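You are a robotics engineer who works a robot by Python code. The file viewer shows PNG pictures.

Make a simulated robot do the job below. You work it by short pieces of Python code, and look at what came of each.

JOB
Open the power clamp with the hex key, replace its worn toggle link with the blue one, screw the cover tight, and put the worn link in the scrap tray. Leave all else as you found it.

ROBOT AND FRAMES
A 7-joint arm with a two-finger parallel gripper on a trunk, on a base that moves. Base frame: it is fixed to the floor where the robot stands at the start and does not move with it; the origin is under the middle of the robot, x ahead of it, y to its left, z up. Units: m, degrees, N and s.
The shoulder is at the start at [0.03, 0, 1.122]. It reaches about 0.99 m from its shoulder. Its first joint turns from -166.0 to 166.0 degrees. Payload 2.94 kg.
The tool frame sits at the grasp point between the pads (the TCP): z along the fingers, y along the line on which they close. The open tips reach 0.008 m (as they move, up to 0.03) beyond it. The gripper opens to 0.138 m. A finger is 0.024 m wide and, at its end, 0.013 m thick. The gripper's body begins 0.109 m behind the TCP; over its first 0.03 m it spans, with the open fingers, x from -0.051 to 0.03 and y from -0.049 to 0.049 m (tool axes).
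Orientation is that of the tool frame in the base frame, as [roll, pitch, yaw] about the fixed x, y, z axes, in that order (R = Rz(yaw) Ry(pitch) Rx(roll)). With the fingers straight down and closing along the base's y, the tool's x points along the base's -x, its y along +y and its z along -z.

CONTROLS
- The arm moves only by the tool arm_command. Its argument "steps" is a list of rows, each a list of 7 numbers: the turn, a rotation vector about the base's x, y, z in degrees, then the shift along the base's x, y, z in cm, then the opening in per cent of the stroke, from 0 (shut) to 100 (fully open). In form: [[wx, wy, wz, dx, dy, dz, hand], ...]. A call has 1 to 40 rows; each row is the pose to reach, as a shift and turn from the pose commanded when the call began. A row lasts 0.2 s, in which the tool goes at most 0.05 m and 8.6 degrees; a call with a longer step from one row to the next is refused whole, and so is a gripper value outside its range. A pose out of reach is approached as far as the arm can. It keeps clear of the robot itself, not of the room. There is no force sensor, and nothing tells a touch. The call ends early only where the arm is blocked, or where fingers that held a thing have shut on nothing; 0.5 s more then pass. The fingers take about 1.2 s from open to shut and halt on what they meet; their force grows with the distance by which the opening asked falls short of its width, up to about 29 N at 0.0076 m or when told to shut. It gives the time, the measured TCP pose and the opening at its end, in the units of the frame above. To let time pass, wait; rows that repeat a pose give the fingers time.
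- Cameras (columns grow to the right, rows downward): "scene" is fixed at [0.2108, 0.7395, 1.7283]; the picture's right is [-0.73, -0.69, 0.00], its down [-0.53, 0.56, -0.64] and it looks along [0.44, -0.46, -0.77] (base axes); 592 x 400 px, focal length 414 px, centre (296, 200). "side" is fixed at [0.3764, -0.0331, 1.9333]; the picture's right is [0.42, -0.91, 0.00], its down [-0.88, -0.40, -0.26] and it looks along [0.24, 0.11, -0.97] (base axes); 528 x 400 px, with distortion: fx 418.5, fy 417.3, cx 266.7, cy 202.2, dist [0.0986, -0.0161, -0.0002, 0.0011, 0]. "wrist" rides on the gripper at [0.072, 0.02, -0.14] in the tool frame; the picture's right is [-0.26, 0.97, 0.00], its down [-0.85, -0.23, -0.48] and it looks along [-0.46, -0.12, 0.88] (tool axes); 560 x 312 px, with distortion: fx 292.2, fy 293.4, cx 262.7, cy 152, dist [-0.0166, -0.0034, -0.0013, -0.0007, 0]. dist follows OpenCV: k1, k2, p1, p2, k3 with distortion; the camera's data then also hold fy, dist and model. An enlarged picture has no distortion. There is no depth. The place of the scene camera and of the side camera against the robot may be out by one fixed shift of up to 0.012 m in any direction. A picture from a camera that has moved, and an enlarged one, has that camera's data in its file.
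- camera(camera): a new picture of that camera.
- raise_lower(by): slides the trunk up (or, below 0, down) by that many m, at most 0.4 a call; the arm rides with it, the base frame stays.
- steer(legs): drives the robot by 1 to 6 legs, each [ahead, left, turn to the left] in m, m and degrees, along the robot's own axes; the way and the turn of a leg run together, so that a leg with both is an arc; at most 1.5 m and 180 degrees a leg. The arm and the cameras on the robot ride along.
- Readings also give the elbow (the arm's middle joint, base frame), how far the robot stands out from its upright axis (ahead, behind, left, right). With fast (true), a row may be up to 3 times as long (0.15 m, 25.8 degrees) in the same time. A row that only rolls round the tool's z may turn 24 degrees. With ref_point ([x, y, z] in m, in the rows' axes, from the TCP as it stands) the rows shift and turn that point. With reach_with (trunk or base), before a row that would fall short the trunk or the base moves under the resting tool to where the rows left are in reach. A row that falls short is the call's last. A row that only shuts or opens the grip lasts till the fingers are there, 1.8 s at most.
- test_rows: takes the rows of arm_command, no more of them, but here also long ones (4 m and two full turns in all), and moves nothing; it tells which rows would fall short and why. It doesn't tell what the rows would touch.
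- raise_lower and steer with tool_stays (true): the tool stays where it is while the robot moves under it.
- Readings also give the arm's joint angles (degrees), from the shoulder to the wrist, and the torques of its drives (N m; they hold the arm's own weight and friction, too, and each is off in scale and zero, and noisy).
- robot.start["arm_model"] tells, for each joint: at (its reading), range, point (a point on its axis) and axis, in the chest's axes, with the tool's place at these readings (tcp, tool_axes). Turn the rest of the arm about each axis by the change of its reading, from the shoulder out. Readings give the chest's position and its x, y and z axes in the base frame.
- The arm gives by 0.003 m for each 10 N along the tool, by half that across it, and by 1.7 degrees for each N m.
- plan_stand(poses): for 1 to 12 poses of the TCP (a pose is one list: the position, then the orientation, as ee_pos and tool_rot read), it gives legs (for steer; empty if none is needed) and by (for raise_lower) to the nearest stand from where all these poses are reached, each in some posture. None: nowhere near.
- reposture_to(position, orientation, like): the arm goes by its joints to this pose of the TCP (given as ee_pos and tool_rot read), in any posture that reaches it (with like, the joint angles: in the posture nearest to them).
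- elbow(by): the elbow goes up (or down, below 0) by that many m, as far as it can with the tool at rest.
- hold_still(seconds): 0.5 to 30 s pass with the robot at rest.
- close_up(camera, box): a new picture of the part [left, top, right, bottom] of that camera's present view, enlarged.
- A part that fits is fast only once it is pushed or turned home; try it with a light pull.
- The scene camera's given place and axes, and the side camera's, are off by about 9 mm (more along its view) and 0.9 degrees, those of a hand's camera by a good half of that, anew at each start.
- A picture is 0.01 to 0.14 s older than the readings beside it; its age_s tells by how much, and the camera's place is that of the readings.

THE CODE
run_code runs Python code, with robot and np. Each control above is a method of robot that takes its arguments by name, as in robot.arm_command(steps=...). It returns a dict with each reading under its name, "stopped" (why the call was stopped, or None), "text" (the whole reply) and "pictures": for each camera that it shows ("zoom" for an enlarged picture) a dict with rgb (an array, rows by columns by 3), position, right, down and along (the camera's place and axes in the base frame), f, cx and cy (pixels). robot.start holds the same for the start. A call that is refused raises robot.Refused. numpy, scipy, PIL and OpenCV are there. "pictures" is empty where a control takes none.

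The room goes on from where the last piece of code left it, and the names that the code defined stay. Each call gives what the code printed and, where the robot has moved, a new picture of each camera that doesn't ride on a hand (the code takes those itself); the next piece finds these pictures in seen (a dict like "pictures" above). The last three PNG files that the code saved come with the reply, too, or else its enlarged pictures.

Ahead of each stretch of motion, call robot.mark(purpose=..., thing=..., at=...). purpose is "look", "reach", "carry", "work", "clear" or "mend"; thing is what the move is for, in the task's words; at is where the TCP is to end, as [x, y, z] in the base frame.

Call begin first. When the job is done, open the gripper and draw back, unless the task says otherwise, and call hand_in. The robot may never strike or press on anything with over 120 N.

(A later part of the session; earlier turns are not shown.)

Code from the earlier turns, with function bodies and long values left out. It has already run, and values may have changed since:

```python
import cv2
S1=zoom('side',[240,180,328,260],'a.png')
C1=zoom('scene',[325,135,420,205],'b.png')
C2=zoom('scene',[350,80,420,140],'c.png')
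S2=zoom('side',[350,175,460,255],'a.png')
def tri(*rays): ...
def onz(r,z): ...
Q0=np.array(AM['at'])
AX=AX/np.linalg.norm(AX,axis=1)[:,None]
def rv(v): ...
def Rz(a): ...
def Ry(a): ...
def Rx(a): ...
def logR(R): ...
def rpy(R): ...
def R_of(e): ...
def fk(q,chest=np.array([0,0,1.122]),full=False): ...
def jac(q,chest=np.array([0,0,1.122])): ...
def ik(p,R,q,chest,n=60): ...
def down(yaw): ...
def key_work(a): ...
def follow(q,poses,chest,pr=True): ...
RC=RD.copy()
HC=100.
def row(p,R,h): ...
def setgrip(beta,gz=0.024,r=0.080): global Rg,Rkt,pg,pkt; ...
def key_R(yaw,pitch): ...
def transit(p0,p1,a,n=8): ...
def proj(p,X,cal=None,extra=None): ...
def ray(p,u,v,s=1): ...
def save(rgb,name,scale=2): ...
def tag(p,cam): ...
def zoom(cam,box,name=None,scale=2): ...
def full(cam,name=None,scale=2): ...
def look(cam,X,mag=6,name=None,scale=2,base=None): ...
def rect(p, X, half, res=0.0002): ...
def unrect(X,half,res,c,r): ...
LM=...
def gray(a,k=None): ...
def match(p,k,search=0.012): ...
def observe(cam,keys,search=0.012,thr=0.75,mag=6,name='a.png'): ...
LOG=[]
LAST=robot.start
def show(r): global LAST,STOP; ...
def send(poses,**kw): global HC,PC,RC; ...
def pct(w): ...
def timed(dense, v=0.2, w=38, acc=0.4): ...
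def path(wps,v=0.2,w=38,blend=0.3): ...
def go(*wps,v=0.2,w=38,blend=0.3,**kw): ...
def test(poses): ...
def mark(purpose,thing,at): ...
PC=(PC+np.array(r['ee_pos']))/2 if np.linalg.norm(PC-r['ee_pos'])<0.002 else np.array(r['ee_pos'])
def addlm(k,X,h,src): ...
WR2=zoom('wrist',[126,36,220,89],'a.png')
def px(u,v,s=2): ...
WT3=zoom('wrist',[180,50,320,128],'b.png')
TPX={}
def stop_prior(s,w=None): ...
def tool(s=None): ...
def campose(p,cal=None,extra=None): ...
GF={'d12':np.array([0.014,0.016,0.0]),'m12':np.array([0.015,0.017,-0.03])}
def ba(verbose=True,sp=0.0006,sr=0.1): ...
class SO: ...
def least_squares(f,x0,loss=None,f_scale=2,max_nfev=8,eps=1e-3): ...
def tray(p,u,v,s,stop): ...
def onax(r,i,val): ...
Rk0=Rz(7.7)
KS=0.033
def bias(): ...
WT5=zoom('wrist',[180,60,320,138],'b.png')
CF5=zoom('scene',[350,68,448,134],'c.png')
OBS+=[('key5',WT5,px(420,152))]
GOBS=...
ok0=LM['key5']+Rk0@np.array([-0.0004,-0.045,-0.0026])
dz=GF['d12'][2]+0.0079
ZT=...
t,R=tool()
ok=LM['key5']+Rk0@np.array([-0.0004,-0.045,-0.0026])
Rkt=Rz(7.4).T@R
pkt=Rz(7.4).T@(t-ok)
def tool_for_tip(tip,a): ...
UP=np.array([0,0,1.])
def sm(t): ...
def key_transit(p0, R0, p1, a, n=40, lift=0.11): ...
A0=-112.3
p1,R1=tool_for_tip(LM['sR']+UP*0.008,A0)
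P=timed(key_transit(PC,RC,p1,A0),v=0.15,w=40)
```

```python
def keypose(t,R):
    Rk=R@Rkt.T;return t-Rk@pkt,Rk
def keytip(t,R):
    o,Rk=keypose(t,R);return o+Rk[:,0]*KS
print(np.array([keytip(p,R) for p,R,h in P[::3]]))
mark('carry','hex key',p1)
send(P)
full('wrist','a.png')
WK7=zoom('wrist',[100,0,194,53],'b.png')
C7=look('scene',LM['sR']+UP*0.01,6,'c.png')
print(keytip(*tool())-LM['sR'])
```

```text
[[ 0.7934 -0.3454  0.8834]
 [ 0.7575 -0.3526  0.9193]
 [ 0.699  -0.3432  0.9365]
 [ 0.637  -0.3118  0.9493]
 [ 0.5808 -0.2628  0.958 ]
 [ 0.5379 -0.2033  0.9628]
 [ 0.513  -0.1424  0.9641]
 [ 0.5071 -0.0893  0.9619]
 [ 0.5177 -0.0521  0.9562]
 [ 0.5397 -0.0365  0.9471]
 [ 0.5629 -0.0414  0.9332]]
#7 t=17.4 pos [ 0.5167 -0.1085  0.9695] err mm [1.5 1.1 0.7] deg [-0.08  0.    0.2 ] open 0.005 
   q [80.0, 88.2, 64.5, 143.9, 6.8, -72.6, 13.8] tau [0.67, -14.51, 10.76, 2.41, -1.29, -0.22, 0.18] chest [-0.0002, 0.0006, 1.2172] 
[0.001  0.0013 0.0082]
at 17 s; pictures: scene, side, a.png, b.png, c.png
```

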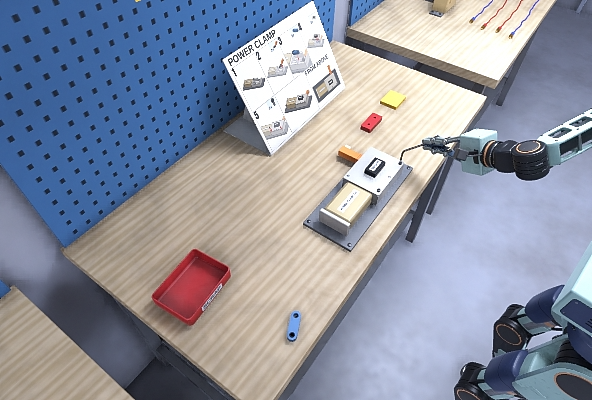

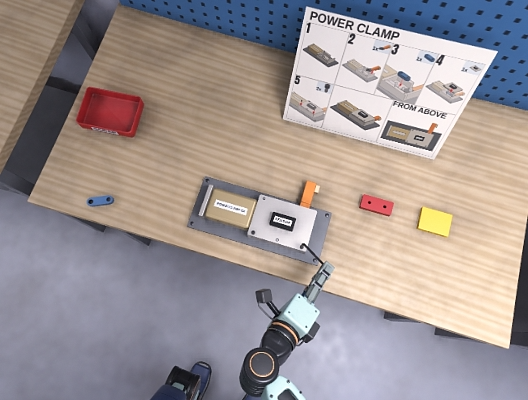

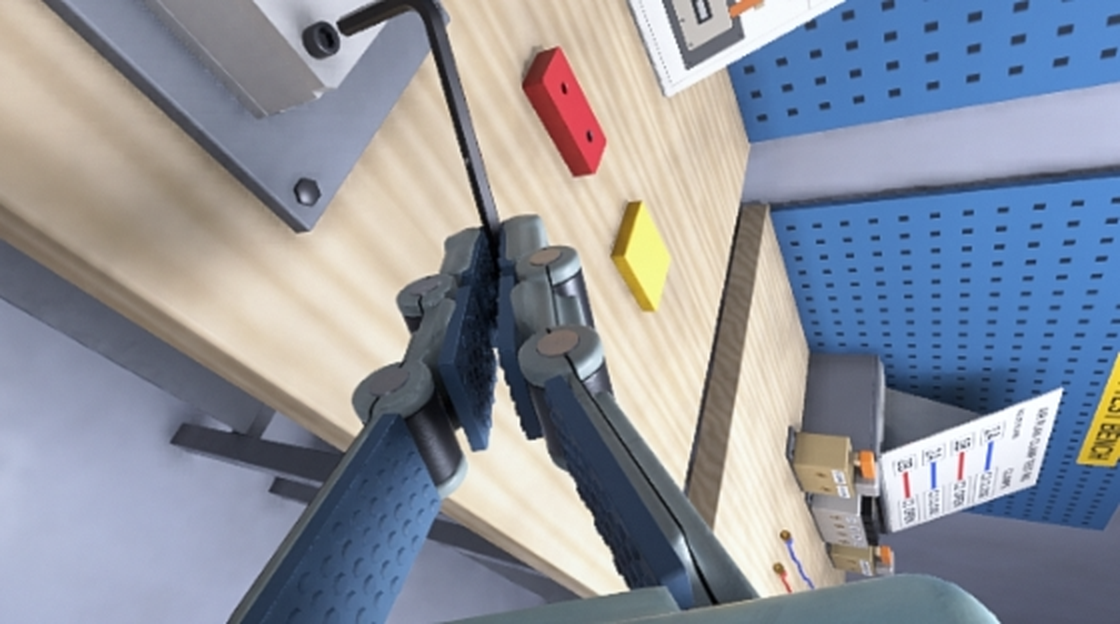

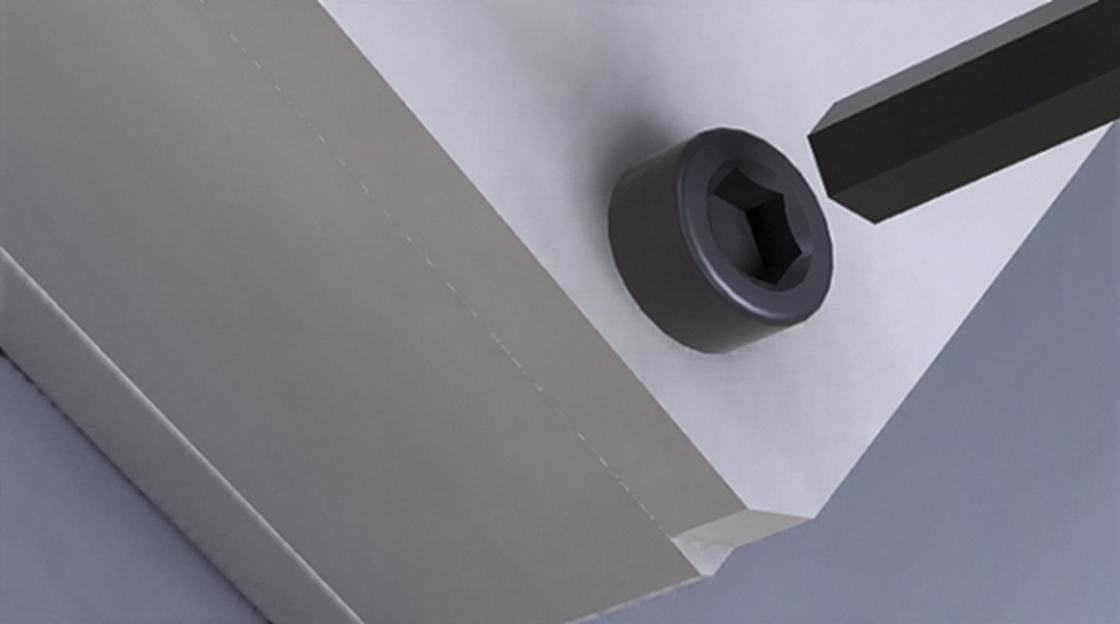

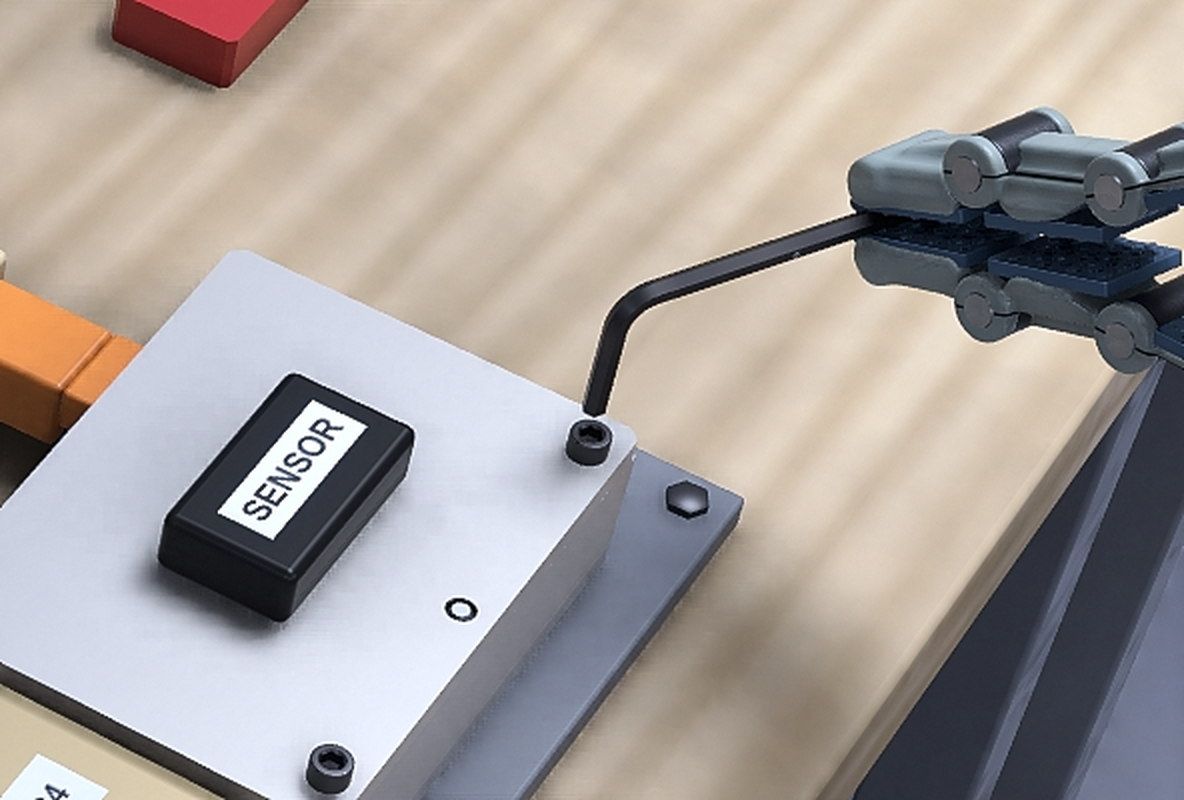

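```python
from scipy.spatial import ConvexHull
from scipy.ndimage import map_coordinates, gaussian_filter
def ring(r,z,n=36,c=(0,0),a0=0):
    a=np.radians(a0)+np.arange(n)*2*np.pi/n;return np.c_[c[0]+r*np.cos(a),c[1]+r*np.sin(a),np.full(n,z)]
hx=ring(0.0025/np.cos(np.pi/6),0,6)
KEYM=[np.vstack([np.c_[np.full(6,s),hx[:,0],hx[:,1]] for s in (0.010,KS)]),np.vstack([np.c_[hx[:,0],np.full(6,u),hx[:,1]] for u in (0.010,0.058)])]
HEADM=[np.vstack([ring(.0046,0),ring(.005,-.0005),ring(.005,-.0058)])]
def sil(p,parts,t,R,occ=(),step=3,keep=None):
    P=[];N=[]
    oh=[cv2.convexHull(proj(p,o).astype(np.float32)) for o in occ]
    for V in parts:
        uv=proj(p,t+V@R.T);h=ConvexHull(uv).vertices
        for i,j in zip(h,np.roll(h,-1)):
            e=uv[j]-uv[i];L=np.linalg.norm(e)
            if L<0.3:continue
            n=np.array([e[1],-e[0]])/L;m=max(1,int(L/step))
            for f in (np.arange(m)+.5)/m:
                q=uv[i]+e*f;X=V[i]+(V[j]-V[i])*f
                if not(4<q[0]<p['rgb'].shape[1]-5 and 4<q[1]<p['rgb'].shape[0]-5):continue
                if keep is not None and not keep(X):continue
                if any(cv2.pointPolygonTest(o,(float(q[0]),float(q[1])),True)>-3 for o in oh):continue
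                P.append(X);N.append(n)
    return np.array(P).reshape(-1,3),np.array(N).reshape(-1,2)
def edges(p,uv,N,k,ch=None,pol=1,thr=4):
    g=gaussian_filter(gray(p['rgb']) if ch is None else ch(p['rgb'].astype(np.float32)),0.7);s=np.arange(-k,k+.01,0.125)
    q=uv[:,None]+N[:,None]*s[None,:,None];I=map_coordinates(g,[q[...,1],q[...,0]],order=3,mode='nearest')
    D=np.gradient(I,0.125,axis=1);D=np.abs(D) if pol==0 else D*pol
    j=D.argmax(1);ok=(D.max(1)>thr)&(j>0)&(j<len(s)-1)
    return uv+N*s[j][:,None],ok
def fit(views,parts,t,R,sig,occ=(),ks=(8,4,2.5),keep=None,name=None,ch=None,pol=1,silf=None,thr=4):
    t0,R0=np.array(t,float),R.copy();x=np.zeros(6);sig=np.array(sig,float)
    T=lambda x:(t0+x[:3]*1e-3,rv(x[3:])@R0)
    for k in ks:
        data=[]
        for p in views:
            P,N=(silf or sil)(p,parts,*T(x),occ=occ,keep=keep);tt,RR=T(x)
            if len(P)==0:continue
            e,ok=edges(p,proj(p,tt+P@RR.T),N,k if p['cam']=='wrist' else max(2,k/2.5),ch,pol,thr);data.append((p,P[ok],N[ok],e[ok]))
        def f(x):
            tt,RR=T(x);return np.concatenate([((proj(p,tt+P@RR.T)-e)*N).sum(1) for p,P,N,e in data]+[x/sig])
        so=least_squares(f,x,'s',0.5);x=so.x
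    tt,RR=T(x);r=so.fun[:-6]
    if name:
        ims=[]
        for p,P,N,e in data:
            uv=proj(p,tt+P@RR.T);c=(uv.min(0)+uv.max(0))/2;h=(uv.max(0)-uv.min(0)).max()/2+12;S=200/h
            im=cv2.warpAffine(p['rgb'],np.array([[S,0,200-c[0]*S],[0,S,200-c[1]*S]]),(400,400),flags=cv2.INTER_CUBIC)
            for q in (uv-c)*S+200:cv2.circle(im,(int(round(q[0])),int(round(q[1]))),1,(0,255,0),-1)
            ims.append(im)
        save(np.hstack(ims),name,1)
    print('  fit d',x.round(2),'n',[len(d[1]) for d in data],'med res %.2f'%np.median(np.abs(r)))
    return tt,RR
S7=look('side',LM['sR']+[-.01,-.03,.02],6)
kk=lambda X: not(abs(X[0]-0.010)<1e-5 or abs(X[1]-0.010)<1e-5 or abs(X[1]-0.058)<1e-5)
def obs_head(k,p,X=None,occ=(),name=None,ks=(14,5,2.5)):
    tt,_=fit([p],HEADM,LM[k] if X is None else X,np.eye(3),[3,3,.01,.01,.01,.01],occ=occ,ks=ks,name=name);OBS.append((k,p,proj(p,tt)));return tt
o,Rk=keypose(*tool());occ=[o+V@Rk.T for V in KEYM]
OBS=[x for x in OBS if x[0] not in('sL','sR')]
for k,p in (('sR',S1),('sR',C1),('sR',WR2),('sL',S1),('sL',C1)):obs_head(k,p,ks=(5,3,2.5),name='c.png' if p is WR2 else None)
obs_head('sR',WK7,occ=occ,name='b.png')
observe('wrist',['holeL','holeR'],0.004,name=None)
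ba()
o,Rk=fit([WK7,zoom('wrist',[160,0,340,100]),C7,S7],KEYM,*keypose(*tool()),[2,2,2,2,2,2],occ=[LM['sR']+HEADM[0]],keep=kk,name='a.png')
print('tip-head',(o+Rk[:,0]*KS-LM['sR'])*1000,logR(Rk@key_work(A0).T))
```

```text
fit d [ 0.   -0.15 -0.    0.   -0.    0.  ] n [38] med res 0.14
  fit d [ 0.16 -0.98  0.    0.   -0.   -0.  ] n [42] med res 0.13
  fit d [ 0.21 -0.07 -0.    0.   -0.    0.  ] n [60] med res 0.25
  fit d [-0.   -0.08 -0.    0.   -0.    0.  ] n [38] med res 0.24
  fit d [ 0.23 -1.03  0.    0.   -0.    0.  ] n [42] med res 0.13
  fit d [ 0.32 -0.19 -0.   -0.   -0.   -0.  ] n [101] med res 0.28
wrist holeL score 0.96 shift mm [-1.   0.7  0. ]
wrist holeR score 1.00 shift mm [-0.8  0.9  0. ]
cost 32.93015974413123 79
side [-1.38 -3.38  2.38  0.05  0.04  0.18] +- [2.82 2.81 1.58 0.16 0.15 0.07]
scene [-10.58   2.08   1.18  -0.05   0.27  -0.21] +- [1.61 1.35 1.91 0.06 0.08 0.08]
wrist [ 5.59  0.48 -2.27 -0.05  0.28 -0.04] +- [0.18 0.47 0.75 0.07 0.06 0.08]
stop 0 [ 0.   -0.13  0.01  0.03  0.   -0.01]
stop 2 [ 0.15  0.21 -0.25  0.04  0.03  0.03]
stop 3 [ 0.34  0.23  0.77  0.01 -0.09  0.01]
stop 4 [-0.5  -0.15  0.1  -0.02  0.04  0.02]
stop 5 [-0.01 -0.27 -0.58 -0.03  0.02  0.04]
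stop 7 [-0.07  0.06  0.09  0.   -0.   -0.04]
dowA [0.6372 0.0951 0.9128] +- [0.54 0.39 0.86]
dowB [0.5542 0.0213 0.9128] +- [0.46 0.35 0.86]
sens [0.5996 0.027  0.9301] +- [0.5  0.38 0.86]
holeR [ 0.7555 -0.1944  0.8754] +- [0.61 0.39 0.84]
linkD [0.4552 0.5037 0.8733] +- [0.88 0.99 1.56]
cyl [0.5816 0.16   0.9122] +- [0.54 0.42 0.9 ]
key5 [ 0.7547 -0.3055  0.8787] +- [0.67 0.37 0.86]
holeL [ 0.7504 -0.1546  0.8753] +- [0.59 0.37 0.85]
sR [ 0.562  -0.0407  0.9186] +- [0.47 0.34 0.84]
sL [0.5456 0.0823 0.9186] +- [0.5  0.4  0.85]
d12 [ 0.0132  0.0199 -0.0096] +- [0.21 0.08 0.86]
m12 [ 0.0134  0.0209 -0.0497] +- [0.24 0.08 0.85]
d10 [ 0.0134  0.0189 -0.0101] +- [0.67 0.07 1.62]
m10 [ 0.0106  0.0198 -0.0477] +- [1.67 0.12 2.23]
large residuals [(('m10', (-1, -1), 4, 'scene'), array([ 1.7, -3.5]))]
  fit d [ 0.12 -0.91  0.05  0.35  0.53 -0.11] n [105, 237, 87, 84] med res 0.12
tip-head [0.9111 0.5966 7.5479] [0.3556 0.4735 0.0134]
at 17 s; pictures: c.png, b.png, a.png
```

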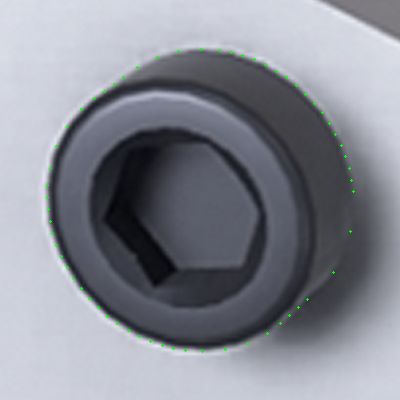

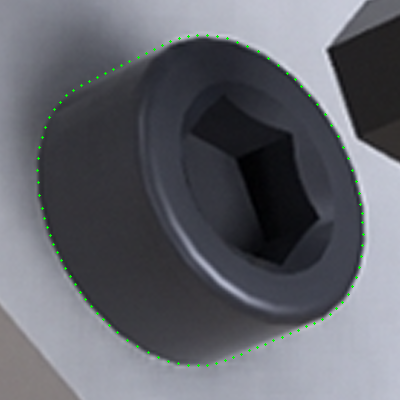

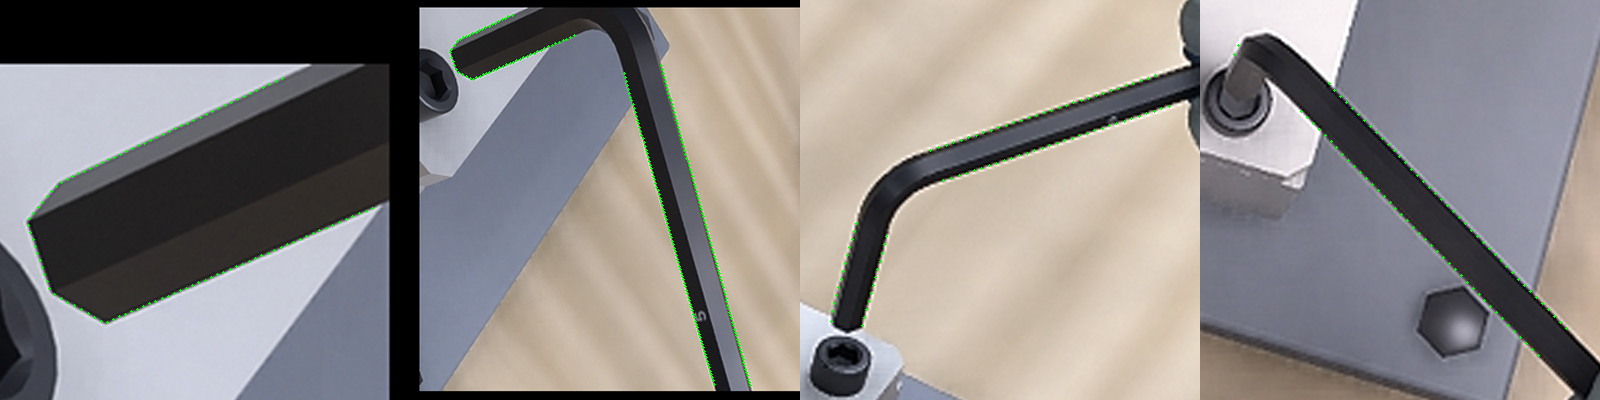

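```python
def set_keyintool(o,Rk):
    global Rkt,pkt
    t,R=tool();Rkt=Rk.T@R;pkt=Rk.T@(t-o)
set_keyintool(o,Rk)
HEAD={'sL':LM['sL'].copy(),'sR':LM['sR'].copy()}
def shift_tool(p,Xseen,Xtrue):
    oc,_=campose(p);d=Xseen-oc;d/=np.linalg.norm(d);e=Xtrue-Xseen;TPX[p['stop']][:3]+=e-d*(e@d)
def measure_key(k,name='a.png',cams=('scene','side'),ks=(10,5,2.5)):
    H=HEAD[k];tool()
    w1=zoom('wrist',[120,0,214,53],'b.png');w2=zoom('wrist',[160,0,340,100])
    o,Rk=keypose(*tool())
    o,Rk=fit([w1,w2],KEYM,o,Rk,[.5,.5,.5,.5,.5,.5],occ=[H+HEADM[0]],keep=kk,ks=ks);set_keyintool(o,Rk)
    tt,_=fit([w1],HEADM,H,np.eye(3),[3,3,.01,.01,.01,.01],occ=[o+V@Rk.T for V in KEYM],ks=(14,5,2.5));shift_tool(w1,tt,H)
    o,Rk=keypose(*tool())
    vs=[w1,w2]+[look(c,o+Rk@[0.012,0.02,0],6) for c in cams]
    o,Rk=fit(vs,KEYM,o,Rk,[2,2,2,2,2,2],occ=[H+HEADM[0]],keep=kk,name=name,ks=ks);set_keyintool(o,Rk)
    a=np.degrees(np.arctan2(Rk[1,1],Rk[0,1]));a=(a+270)%360-270
    print('tip-head mm',((o+Rk[:,0]*KS-H)*1000).round(2),'a %.1f'%a,'tilt',logR(Rk@key_work(a).T).round(2),'grip r=79 in tool',(Rkt.T@([0,.079,0]-pkt)*1000).round(1),'key in tool rot',logR(Rkt.T@Rkt7).round(1))
    return o,Rk,a
Rkt7=Rkt.copy();pkt7=pkt.copy()
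def cmd_for(p,R):
    b,br=bias();return p-b,rv(-br)@R
mark('work','hex key into right screw',tool_for_tip(HEAD['sR']-UP*0.003,A0)[0])
go(cmd_for(*tool_for_tip(HEAD['sR']+UP*0.0015,A0)),v=0.02)
o,Rk,a=measure_key('sR')
```

```text
#8 t=18.4 pos [ 0.5148 -0.1099  0.9642] err mm [0.9 0.  1.4] deg [-0.11  0.17 -0.21] open 0.005 
   q [79.8, 88.9, 63.1, 143.8, 5.0, -73.5, 14.1] tau [0.42, -14.96, 10.19, 2.95, -1.33, -0.28, 0.13] chest [-0.0002, 0.0006, 1.2172] 
  fit d [-0.65  0.15  0.53 -0.05  0.14 -0.15] n [86, 218] med res 0.01
  fit d [-0.33  0.65 -0.   -0.   -0.   -0.  ] n [83] med res 0.36
  fit d [ 0.88 -0.17 -0.69 -0.04 -0.31  0.09] n [91, 221, 84, 82] med res 0.12
tip-head mm [-0.03 -1.93  1.47] a -112.7 tilt [-0.18  0.05  0.  ] grip r=79 in tool [-1.2 -0.  20.5] key in tool rot [-0.2 -0.1 -0. ]
at 18 s; pictures: scene, side, b.png, a.png
```

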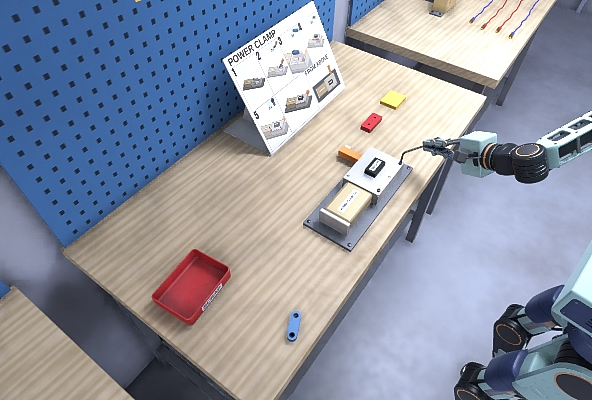

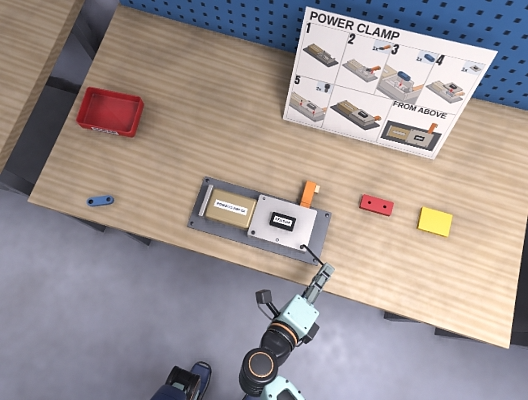

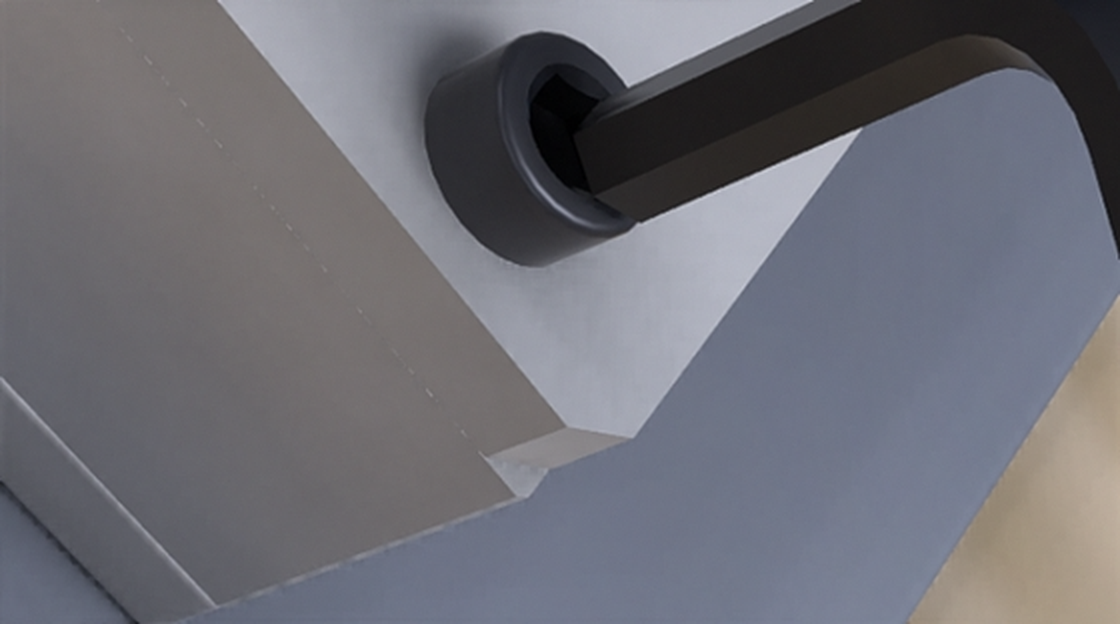

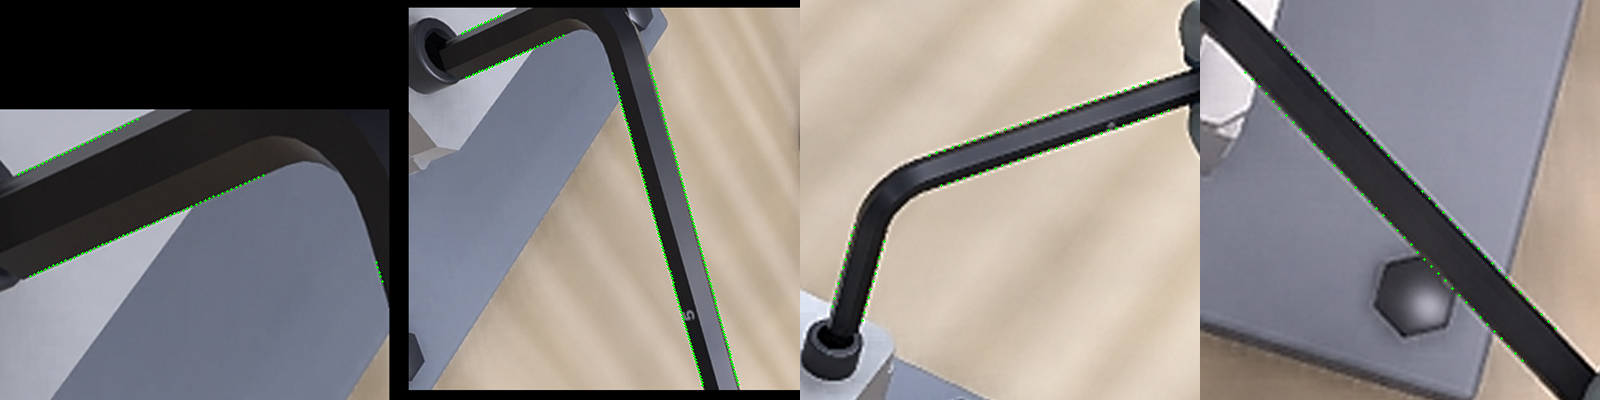

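```python
go((PC+[0,0.0019,-0.0006],RC),v=0.02)
o,Rk,a=measure_key('sR')
```

```text
#9 t=19.3 pos [ 0.5134 -0.1091  0.9621] err mm [-0.5 -1.1 -0.1] deg [-0.11  0.17 -0.21] open 0.005 
   q [79.5, 89.1, 62.9, 144.0, 4.7, -74.1, 14.2] tau [-0.01, -13.76, 10.06, 3.07, -1.4, -0.39, 0.19] chest [-0.0002, 0.0006, 1.2172] 
  fit d [-0.77  0.15  0.6   0.01  0.16 -0.04] n [71, 210] med res 0.00
  fit d [-0.87  0.36 -0.    0.   -0.    0.  ] n [81] med res 0.60
  fit d [ 0.7  -0.15 -0.55  0.05 -0.04  0.08] n [76, 212, 80, 82] med res 0.12
tip-head mm [-1.07  0.07  0.35] a -112.6 tilt [-0.11  0.17 -0.  ] grip r=79 in tool [-1.2  0.  20.5] key in tool rot [-0.1 -0.   0. ]
at 19 s; pictures: scene, side, b.png, a.png
```

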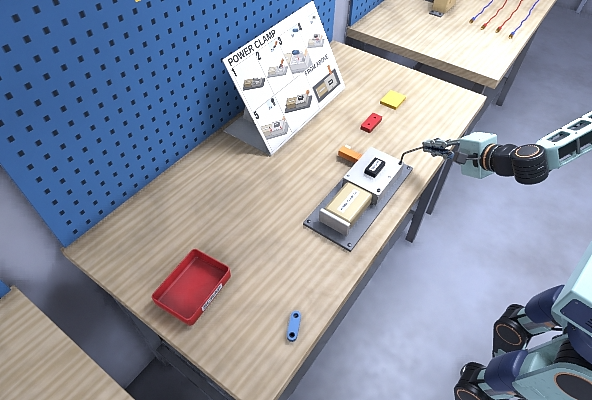

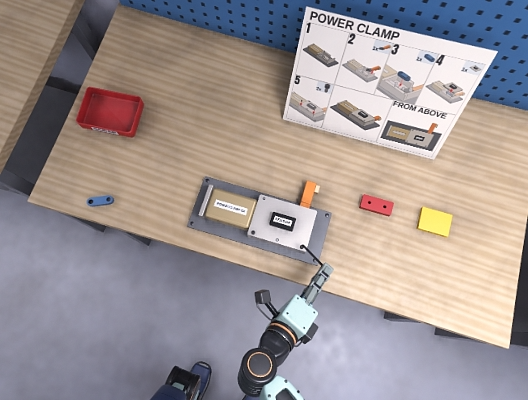

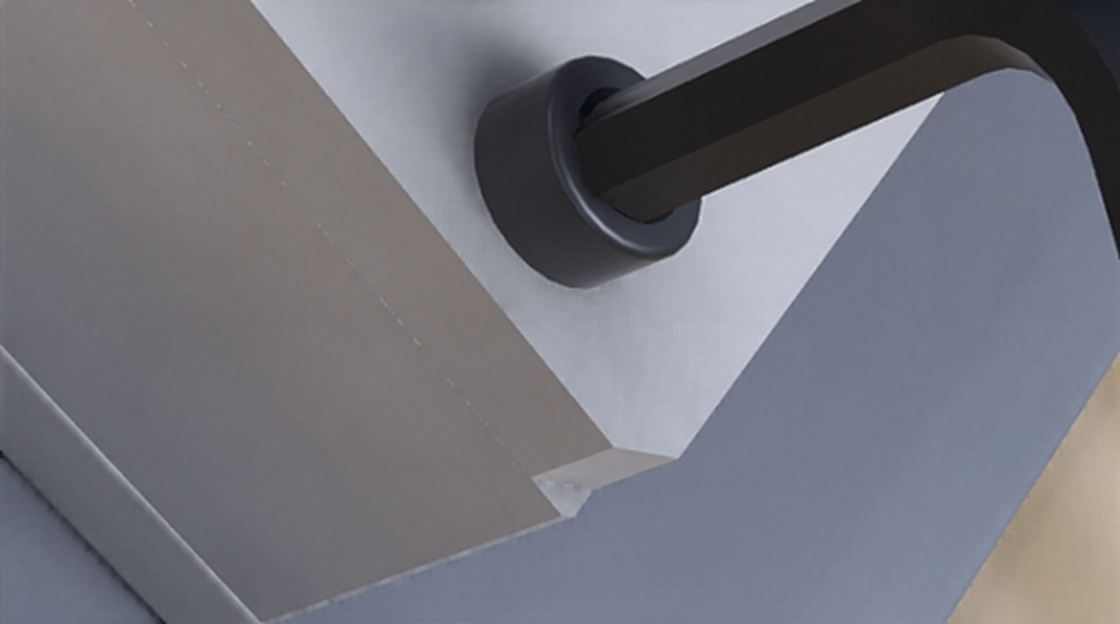

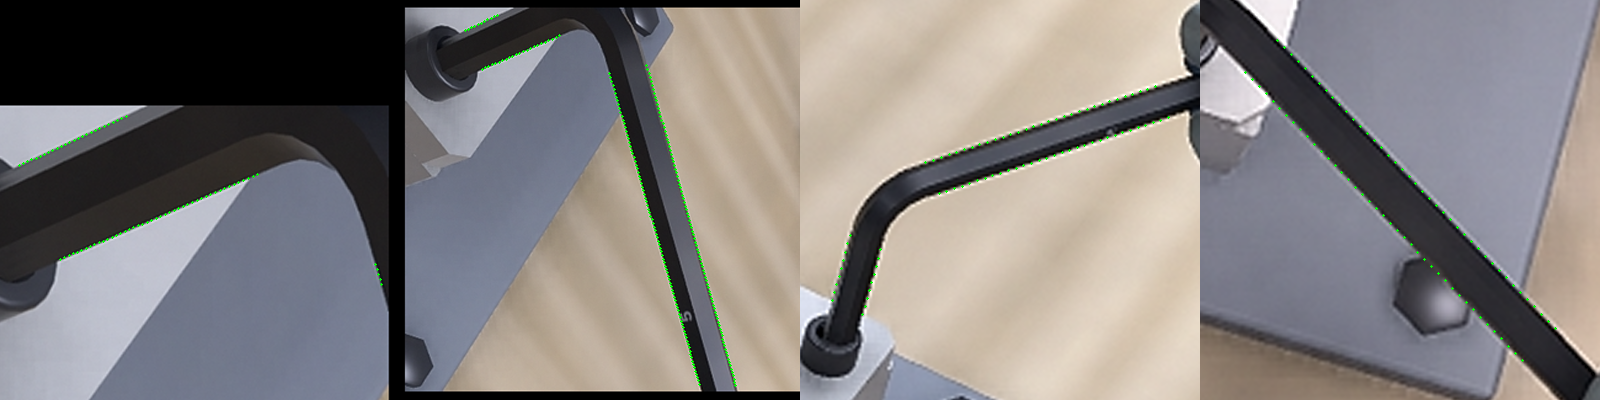

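```python
send([(PC+[0.0008,0,0],RC,0),(PC+[0.0008,0,-0.0004],RC,0),(PC+[0.0008,0,-0.0012],RC,0)])
o,Rk,a=measure_key('sR')
```

```text
#10 t=20.1 pos [ 0.5147 -0.1081  0.9623] err mm [-0.  -0.1  1.3] deg [-0.11  0.17 -0.21] open 0.005 
   q [79.3, 89.3, 62.8, 143.6, 4.6, -73.9, 14.3] tau [0.31, -14.53, 10.2, 3.19, -1.35, -0.12, 0.17] chest [-0.0002, 0.0006, 1.2172] 
  fit d [-0.73  0.16  0.58 -0.05  0.08 -0.1 ] n [77, 212] med res 0.01
  fit d [ 0.12  0.43 -0.   -0.   -0.    0.  ] n [86] med res 0.38
  fit d [ 0.74 -0.16 -0.58  0.03 -0.15  0.1 ] n [77, 213, 79, 82] med res 0.12
tip-head mm [ 0.14  0.38 -0.64] a -112.6 tilt [-0.12  0.1  -0.  ] grip r=79 in tool [-1.2  0.  20.5] key in tool rot [-0.1 -0.  -0. ]
at 20 s; pictures: scene, side, b.png, a.png
```

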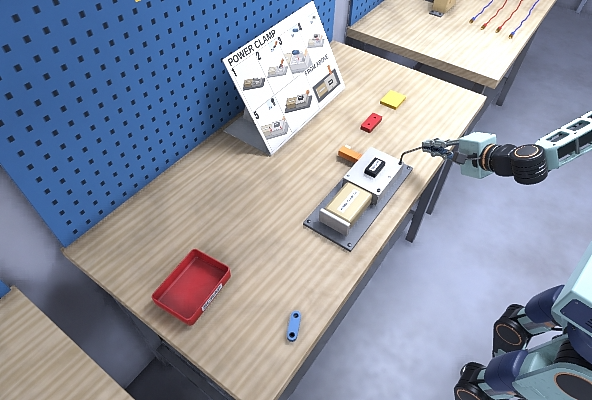

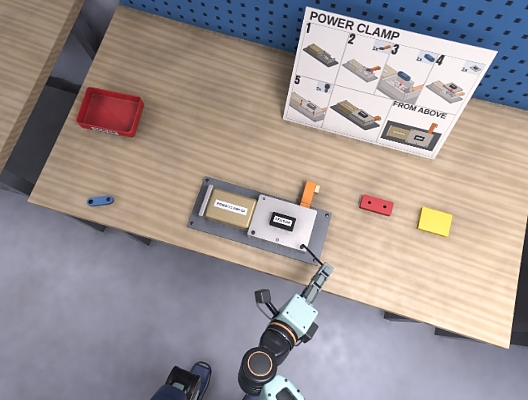

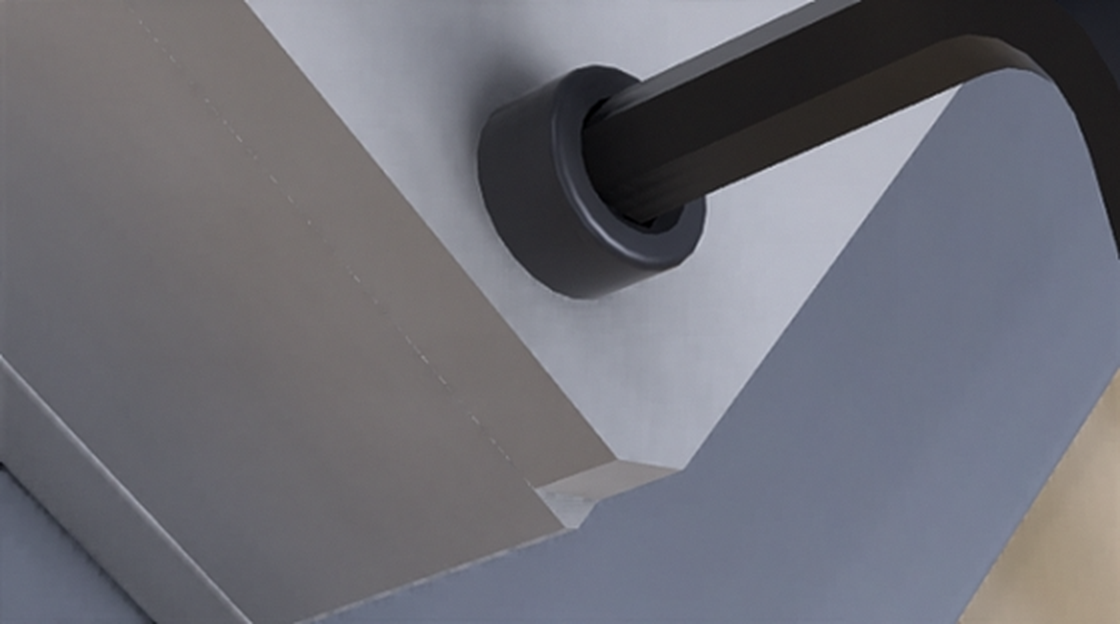

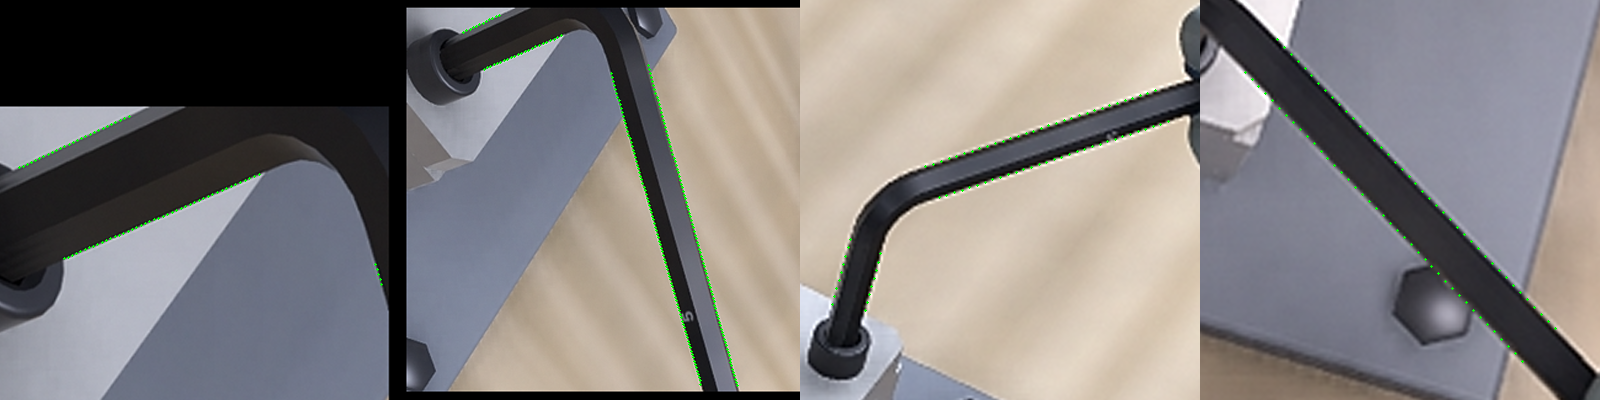

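```python
send([(PC+[-0.0001,-0.0003,-0.0005],RC,0),(PC+[-0.0001,-0.0003,-0.0018],RC,0),(PC+[-0.0001,-0.0003,-0.003],RC,0)])
o,Rk,a=measure_key('sR')
```

```text
#11 t=20.9 pos [ 0.5128 -0.1089  0.9607] err mm [-1.8 -0.6  2.7] deg [ 0.29 -0.25 -0.23] open 0.005 
   q [79.7, 89.7, 62.2, 143.6, 3.5, -73.7, 14.7] tau [-0.37, -12.56, 7.57, 3.16, -0.62, 0.36, 0.0] chest [-0.0007, 0.0004, 1.2173] 
  fit d [-0.65  0.11  0.99  0.29  0.11 -0.18] n [72, 212] med res 0.01
  fit d [ 0.44 -0.31 -0.    0.   -0.    0.  ] n [85] med res 0.37
  fit d [ 1.18 -0.24 -0.9  -0.03 -0.53  0.2 ] n [72, 211, 77, 82] med res 0.12
tip-head mm [ 0.19  0.25 -0.63] a -112.6 tilt [ 0.56 -0.81 -0.  ] grip r=79 in tool [-1.2 -0.1 21.2] key in tool rot [-0.5  0.2  0.3]
at 21 s; pictures: scene, side, b.png, a.png
```

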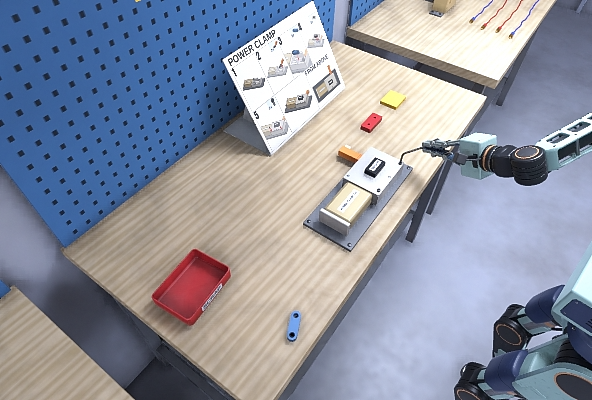

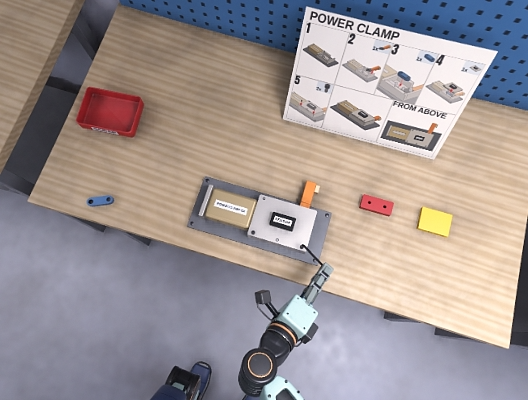

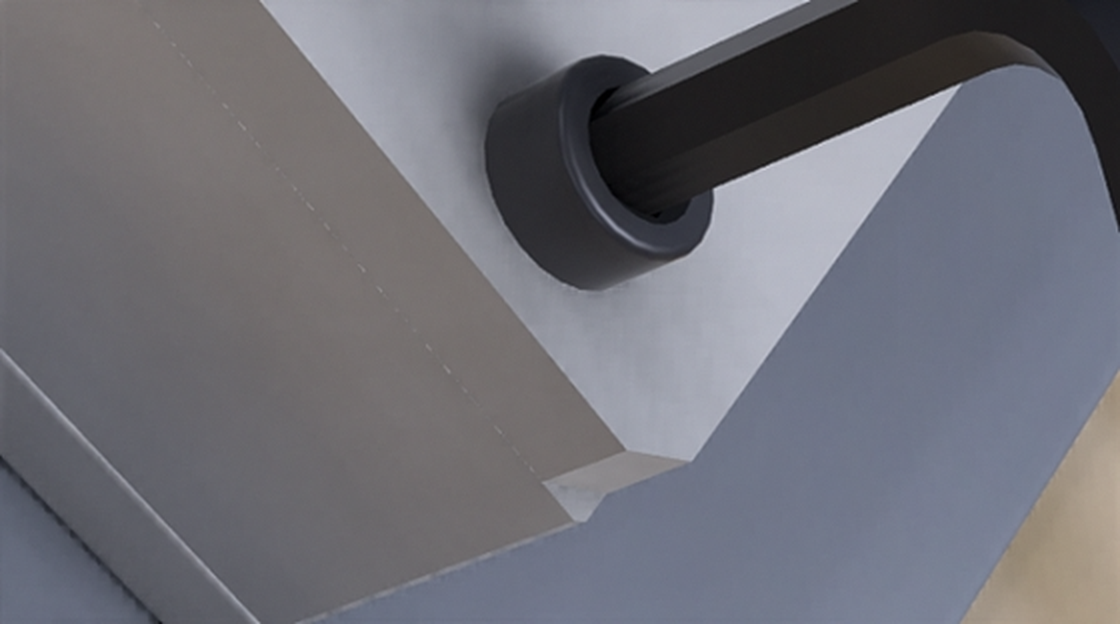

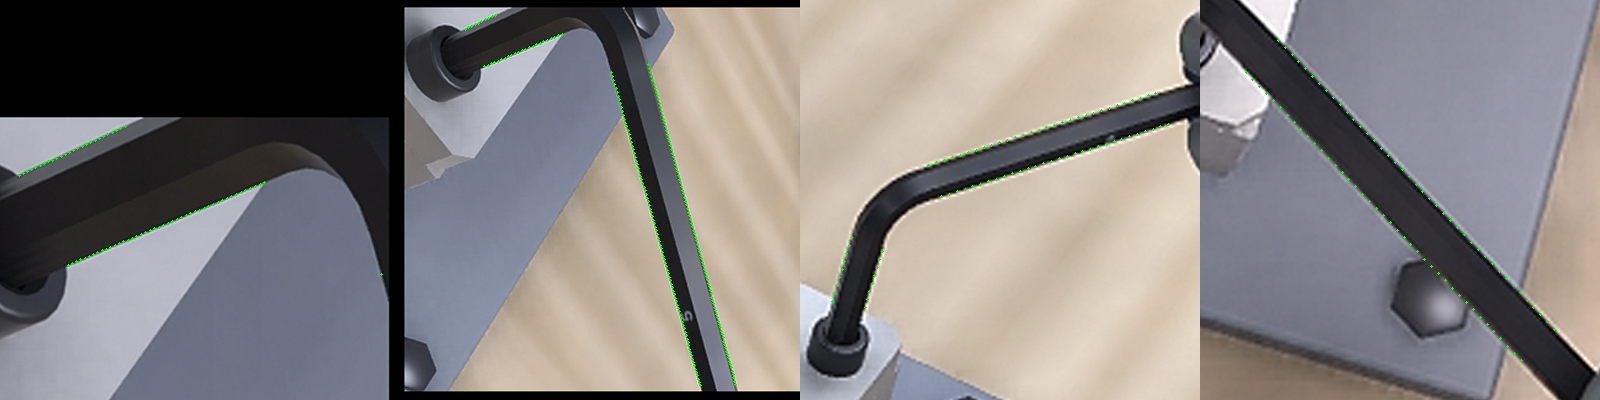

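```python
def force(r1,r0,pt=None):
    p,R,J=jac(r1['joint angles'],np.array(r1['chest position']));dt=np.array(r1['joint torques'])-np.array(r0['joint torques'])
    Jv=J[:3]+(np.cross(J[3:].T,pt-p).T if pt is not None else 0);w=1/np.array([.4,.5,.4,.3,.1,.1,.05])
    return -np.linalg.lstsq(Jv.T*w[:,None],dt*w,rcond=None)[0]
def rd(s): return [l for l in LOG if l['stop']==s][0]['r']
print('force on tip',force(LAST,rd(9),HEAD['sR']))
send([(PC+[-0.0002,-0.0003,0.0008],RC,0),(PC+[-0.0005,-0.0007,0.001],RC,0)])
o,Rk,a=measure_key('sR');print('force on tip',force(LAST,rd(9),HEAD['sR']))
```

```text
force on tip [-1.4321 -1.9888  4.4921]
#12 t=21.6 pos [ 0.5137 -0.1081  0.9589] err mm [-0.4  0.9 -0.1] deg [ 0.01  0.24 -0.21] open 0.005 
   q [79.4, 89.5, 62.3, 143.5, 4.1, -73.9, 14.4] tau [-0.23, -14.4, 10.33, 2.84, -1.25, -0.35, 0.15] chest [0.0, 0.0007, 1.2171] 
  fit d [-0.99  0.19  0.65 -0.15  0.09 -0.11] n [56, 203] med res 0.00
  fit d [-0.83  0.21 -0.   -0.   -0.    0.  ] n [80] med res 0.46
  fit d [ 0.53 -0.08 -0.4  -0.06 -0.04 -0.08] n [59, 206, 77, 82] med res 0.12
tip-head mm [-0.19  0.02 -3.06] a -112.8 tilt [-0.05 -0.23 -0.  ] grip r=79 in tool [-1.2 -0.  20.3] key in tool rot [-0.5 -0.1  0.2]
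force on tip [-0.5495 -0.0848  0.718 ]
at 22 s; pictures: scene, side, b.png, a.png
```

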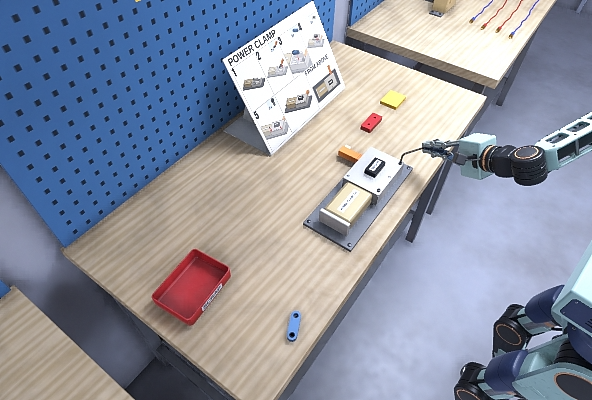

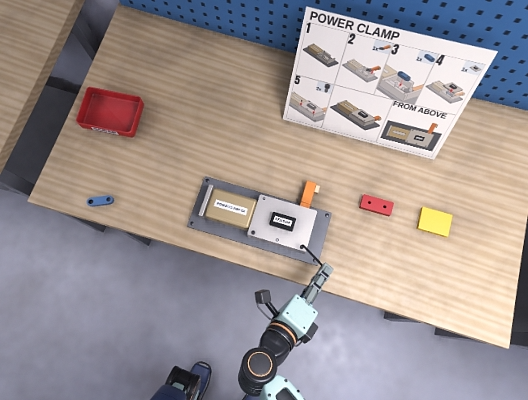

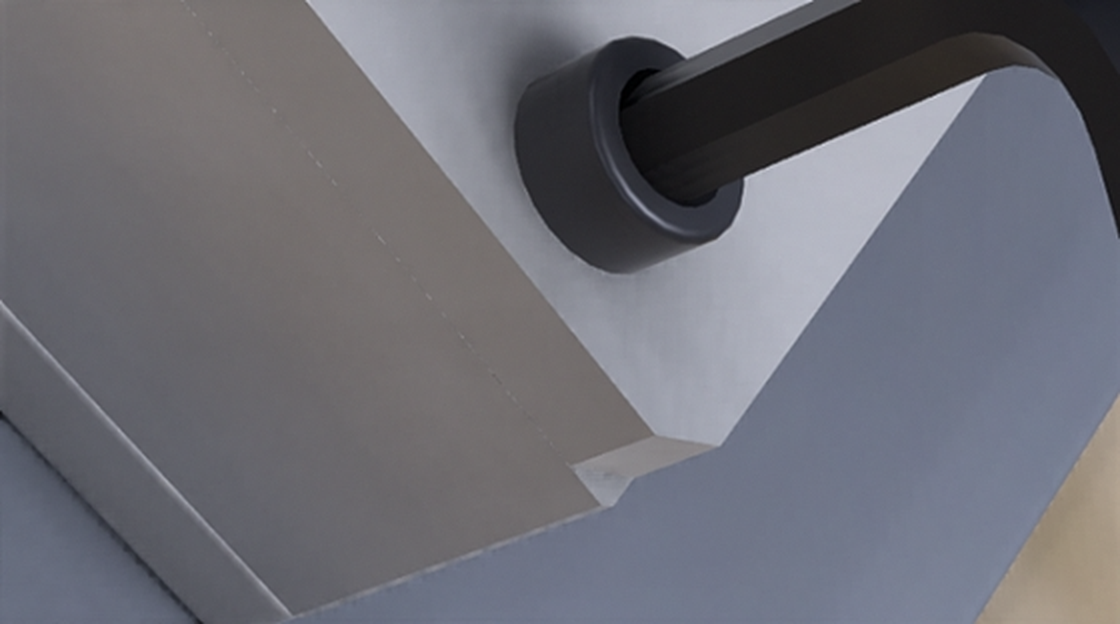

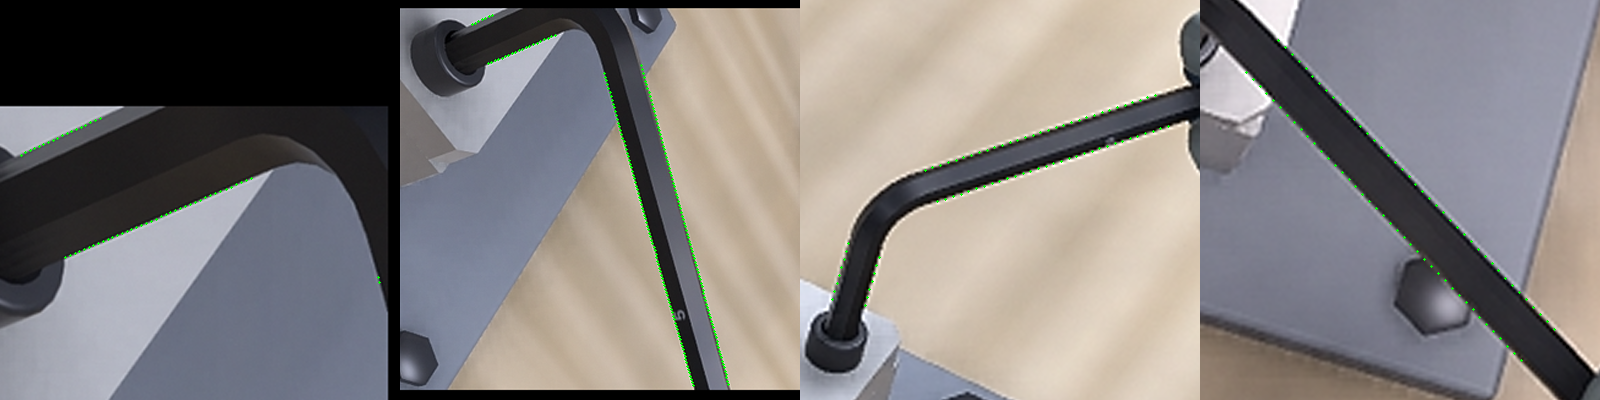

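```python
def arc(c,da,dz=0,w=25,dc=(0,0,0),h=None):
    c=np.array(c,float);dc=np.array(dc,float)
    d=[(c+Rz(da*f)@(PC-c)+UP*dz*f+dc*f,Rz(da*f)@RC,HC if h is None else h) for f in np.linspace(0,1,max(3,int(abs(da)/2)))]
    return timed(d,v=0.1,w=w)
def report_load(k,r0):
    # torque about the screw axis and force, from the joint torques against a gravity model
    p,R,J=jac(LAST['joint angles'],np.array(LAST['chest position']));dt=np.array(LAST['joint torques'])-grav(LAST['joint angles'])
    Jv=J[:3]+np.cross(J[3:].T,HEAD[k]-p).T;A=np.vstack([Jv,J[3:]]).T;w=1/np.array([.4,.5,.4,.3,.1,.1,.05])
    x=-np.linalg.lstsq(np.vstack([A*w[:,None],np.diag([.03,.03,.03,5,5,.5])]),np.r_[dt*w,np.zeros(6)],rcond=None)[0]
    print('dtau',dt.round(2),'F',x[:3].round(1),'M',x[3:].round(2))
def gfeat(q):
    p,R,pts,axs=fk(q,np.zeros(3),True);g=np.array([0,0,-9.81]);cols=[];Rl=np.eye(3)
    for i in range(7):
        Rl=Rl@rv(AX[i]*(q[i]-Q0[i]))
        cols.append([axs[j]@np.cross(pts[i]-pts[j],g) if j<=i else 0 for j in range(7)])
        for e in Rl.T:cols.append([0.1*axs[j]@np.cross(e,g) if j<=i else 0 for j in range(7)])
    return np.hstack([-np.array(cols).T,np.eye(7)*0.3])
FREE=[0,1,2,3,4,5,7,8,9]
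def fitgrav():
    global GW
    w=1/np.array([.4,.5,.4,.3,.1,.1,.05]);A=np.vstack([gfeat(rd(s)['joint angles'])*w[:,None] for s in FREE]);b=np.concatenate([np.array(rd(s)['joint torques'])*w for s in FREE])
    GW=np.linalg.solve(A.T@A+np.eye(A.shape[1])*0.5,A.T@b);print('grav rms',np.sqrt(np.mean((A@GW-b)**2)))
def grav(q): return gfeat(q)@GW
fitgrav();report_load('sR',None)
cc=keytip(PC,RC);print((cc-HEAD['sR'])*1000)
mark('work','loosen right screw with hex key',tool_for_tip(HEAD['sR']-UP*0.003,-25)[0])
P=arc(cc,16,w=15);send([(p-UP*0.0008,R,h) for p,R,h in P])
o,Rk,a=measure_key('sR',ks=(20,10,5,2.5));report_load('sR',None)
```

```text
grav rms 0.669764434436982
dtau [-0.39  0.16  0.19 -0.23  0.1  -0.02 -0.03] F [-1.  -0.6  0.7] M [ 0.09 -0.06  0.14]
[-0.2334 -0.4747 -2.3368]
#13 t=23.4 pos [ 0.5334 -0.12    0.9582] err mm [-1.3 -0.5 -0. ] deg [ 0.25 -0.06 -0.13] open 0.005 
   q [87.3, 82.6, 61.0, 137.0, 0.0, -43.1, 11.1] tau [0.15, -15.44, 10.97, 1.67, -0.87, -0.47, 0.14] chest [-0.0001, 0.0007, 1.2172] 
  fit d [ 1.76  0.28 -6.96 -0.23 -0.03  7.49] n [45, 76] med res 0.09
  fit d [ 0.69  0.75 -0.    0.   -0.   -0.  ] n [66] med res 0.62
  fit d [-3.37 -2.45  7.85  5.02 20.28 -0.01] n [17, 159, 19, 26] med res 0.13
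tip-head mm [-13.57   0.53   0.15] a -90.3 tilt [ 5.45 19.73  0.93] grip r=79 in tool [-4.1 -1.4 29.5] key in tool rot [19.8  8.2  2.9]
dtau [-0.01 -0.37  0.34 -0.49 -0.03 -0.24 -0.04] F [-1.   0.3  0.1] M [ 0.06 -0.04  0.  ]
at 23 s; pictures: scene, side, b.png, a.png
```

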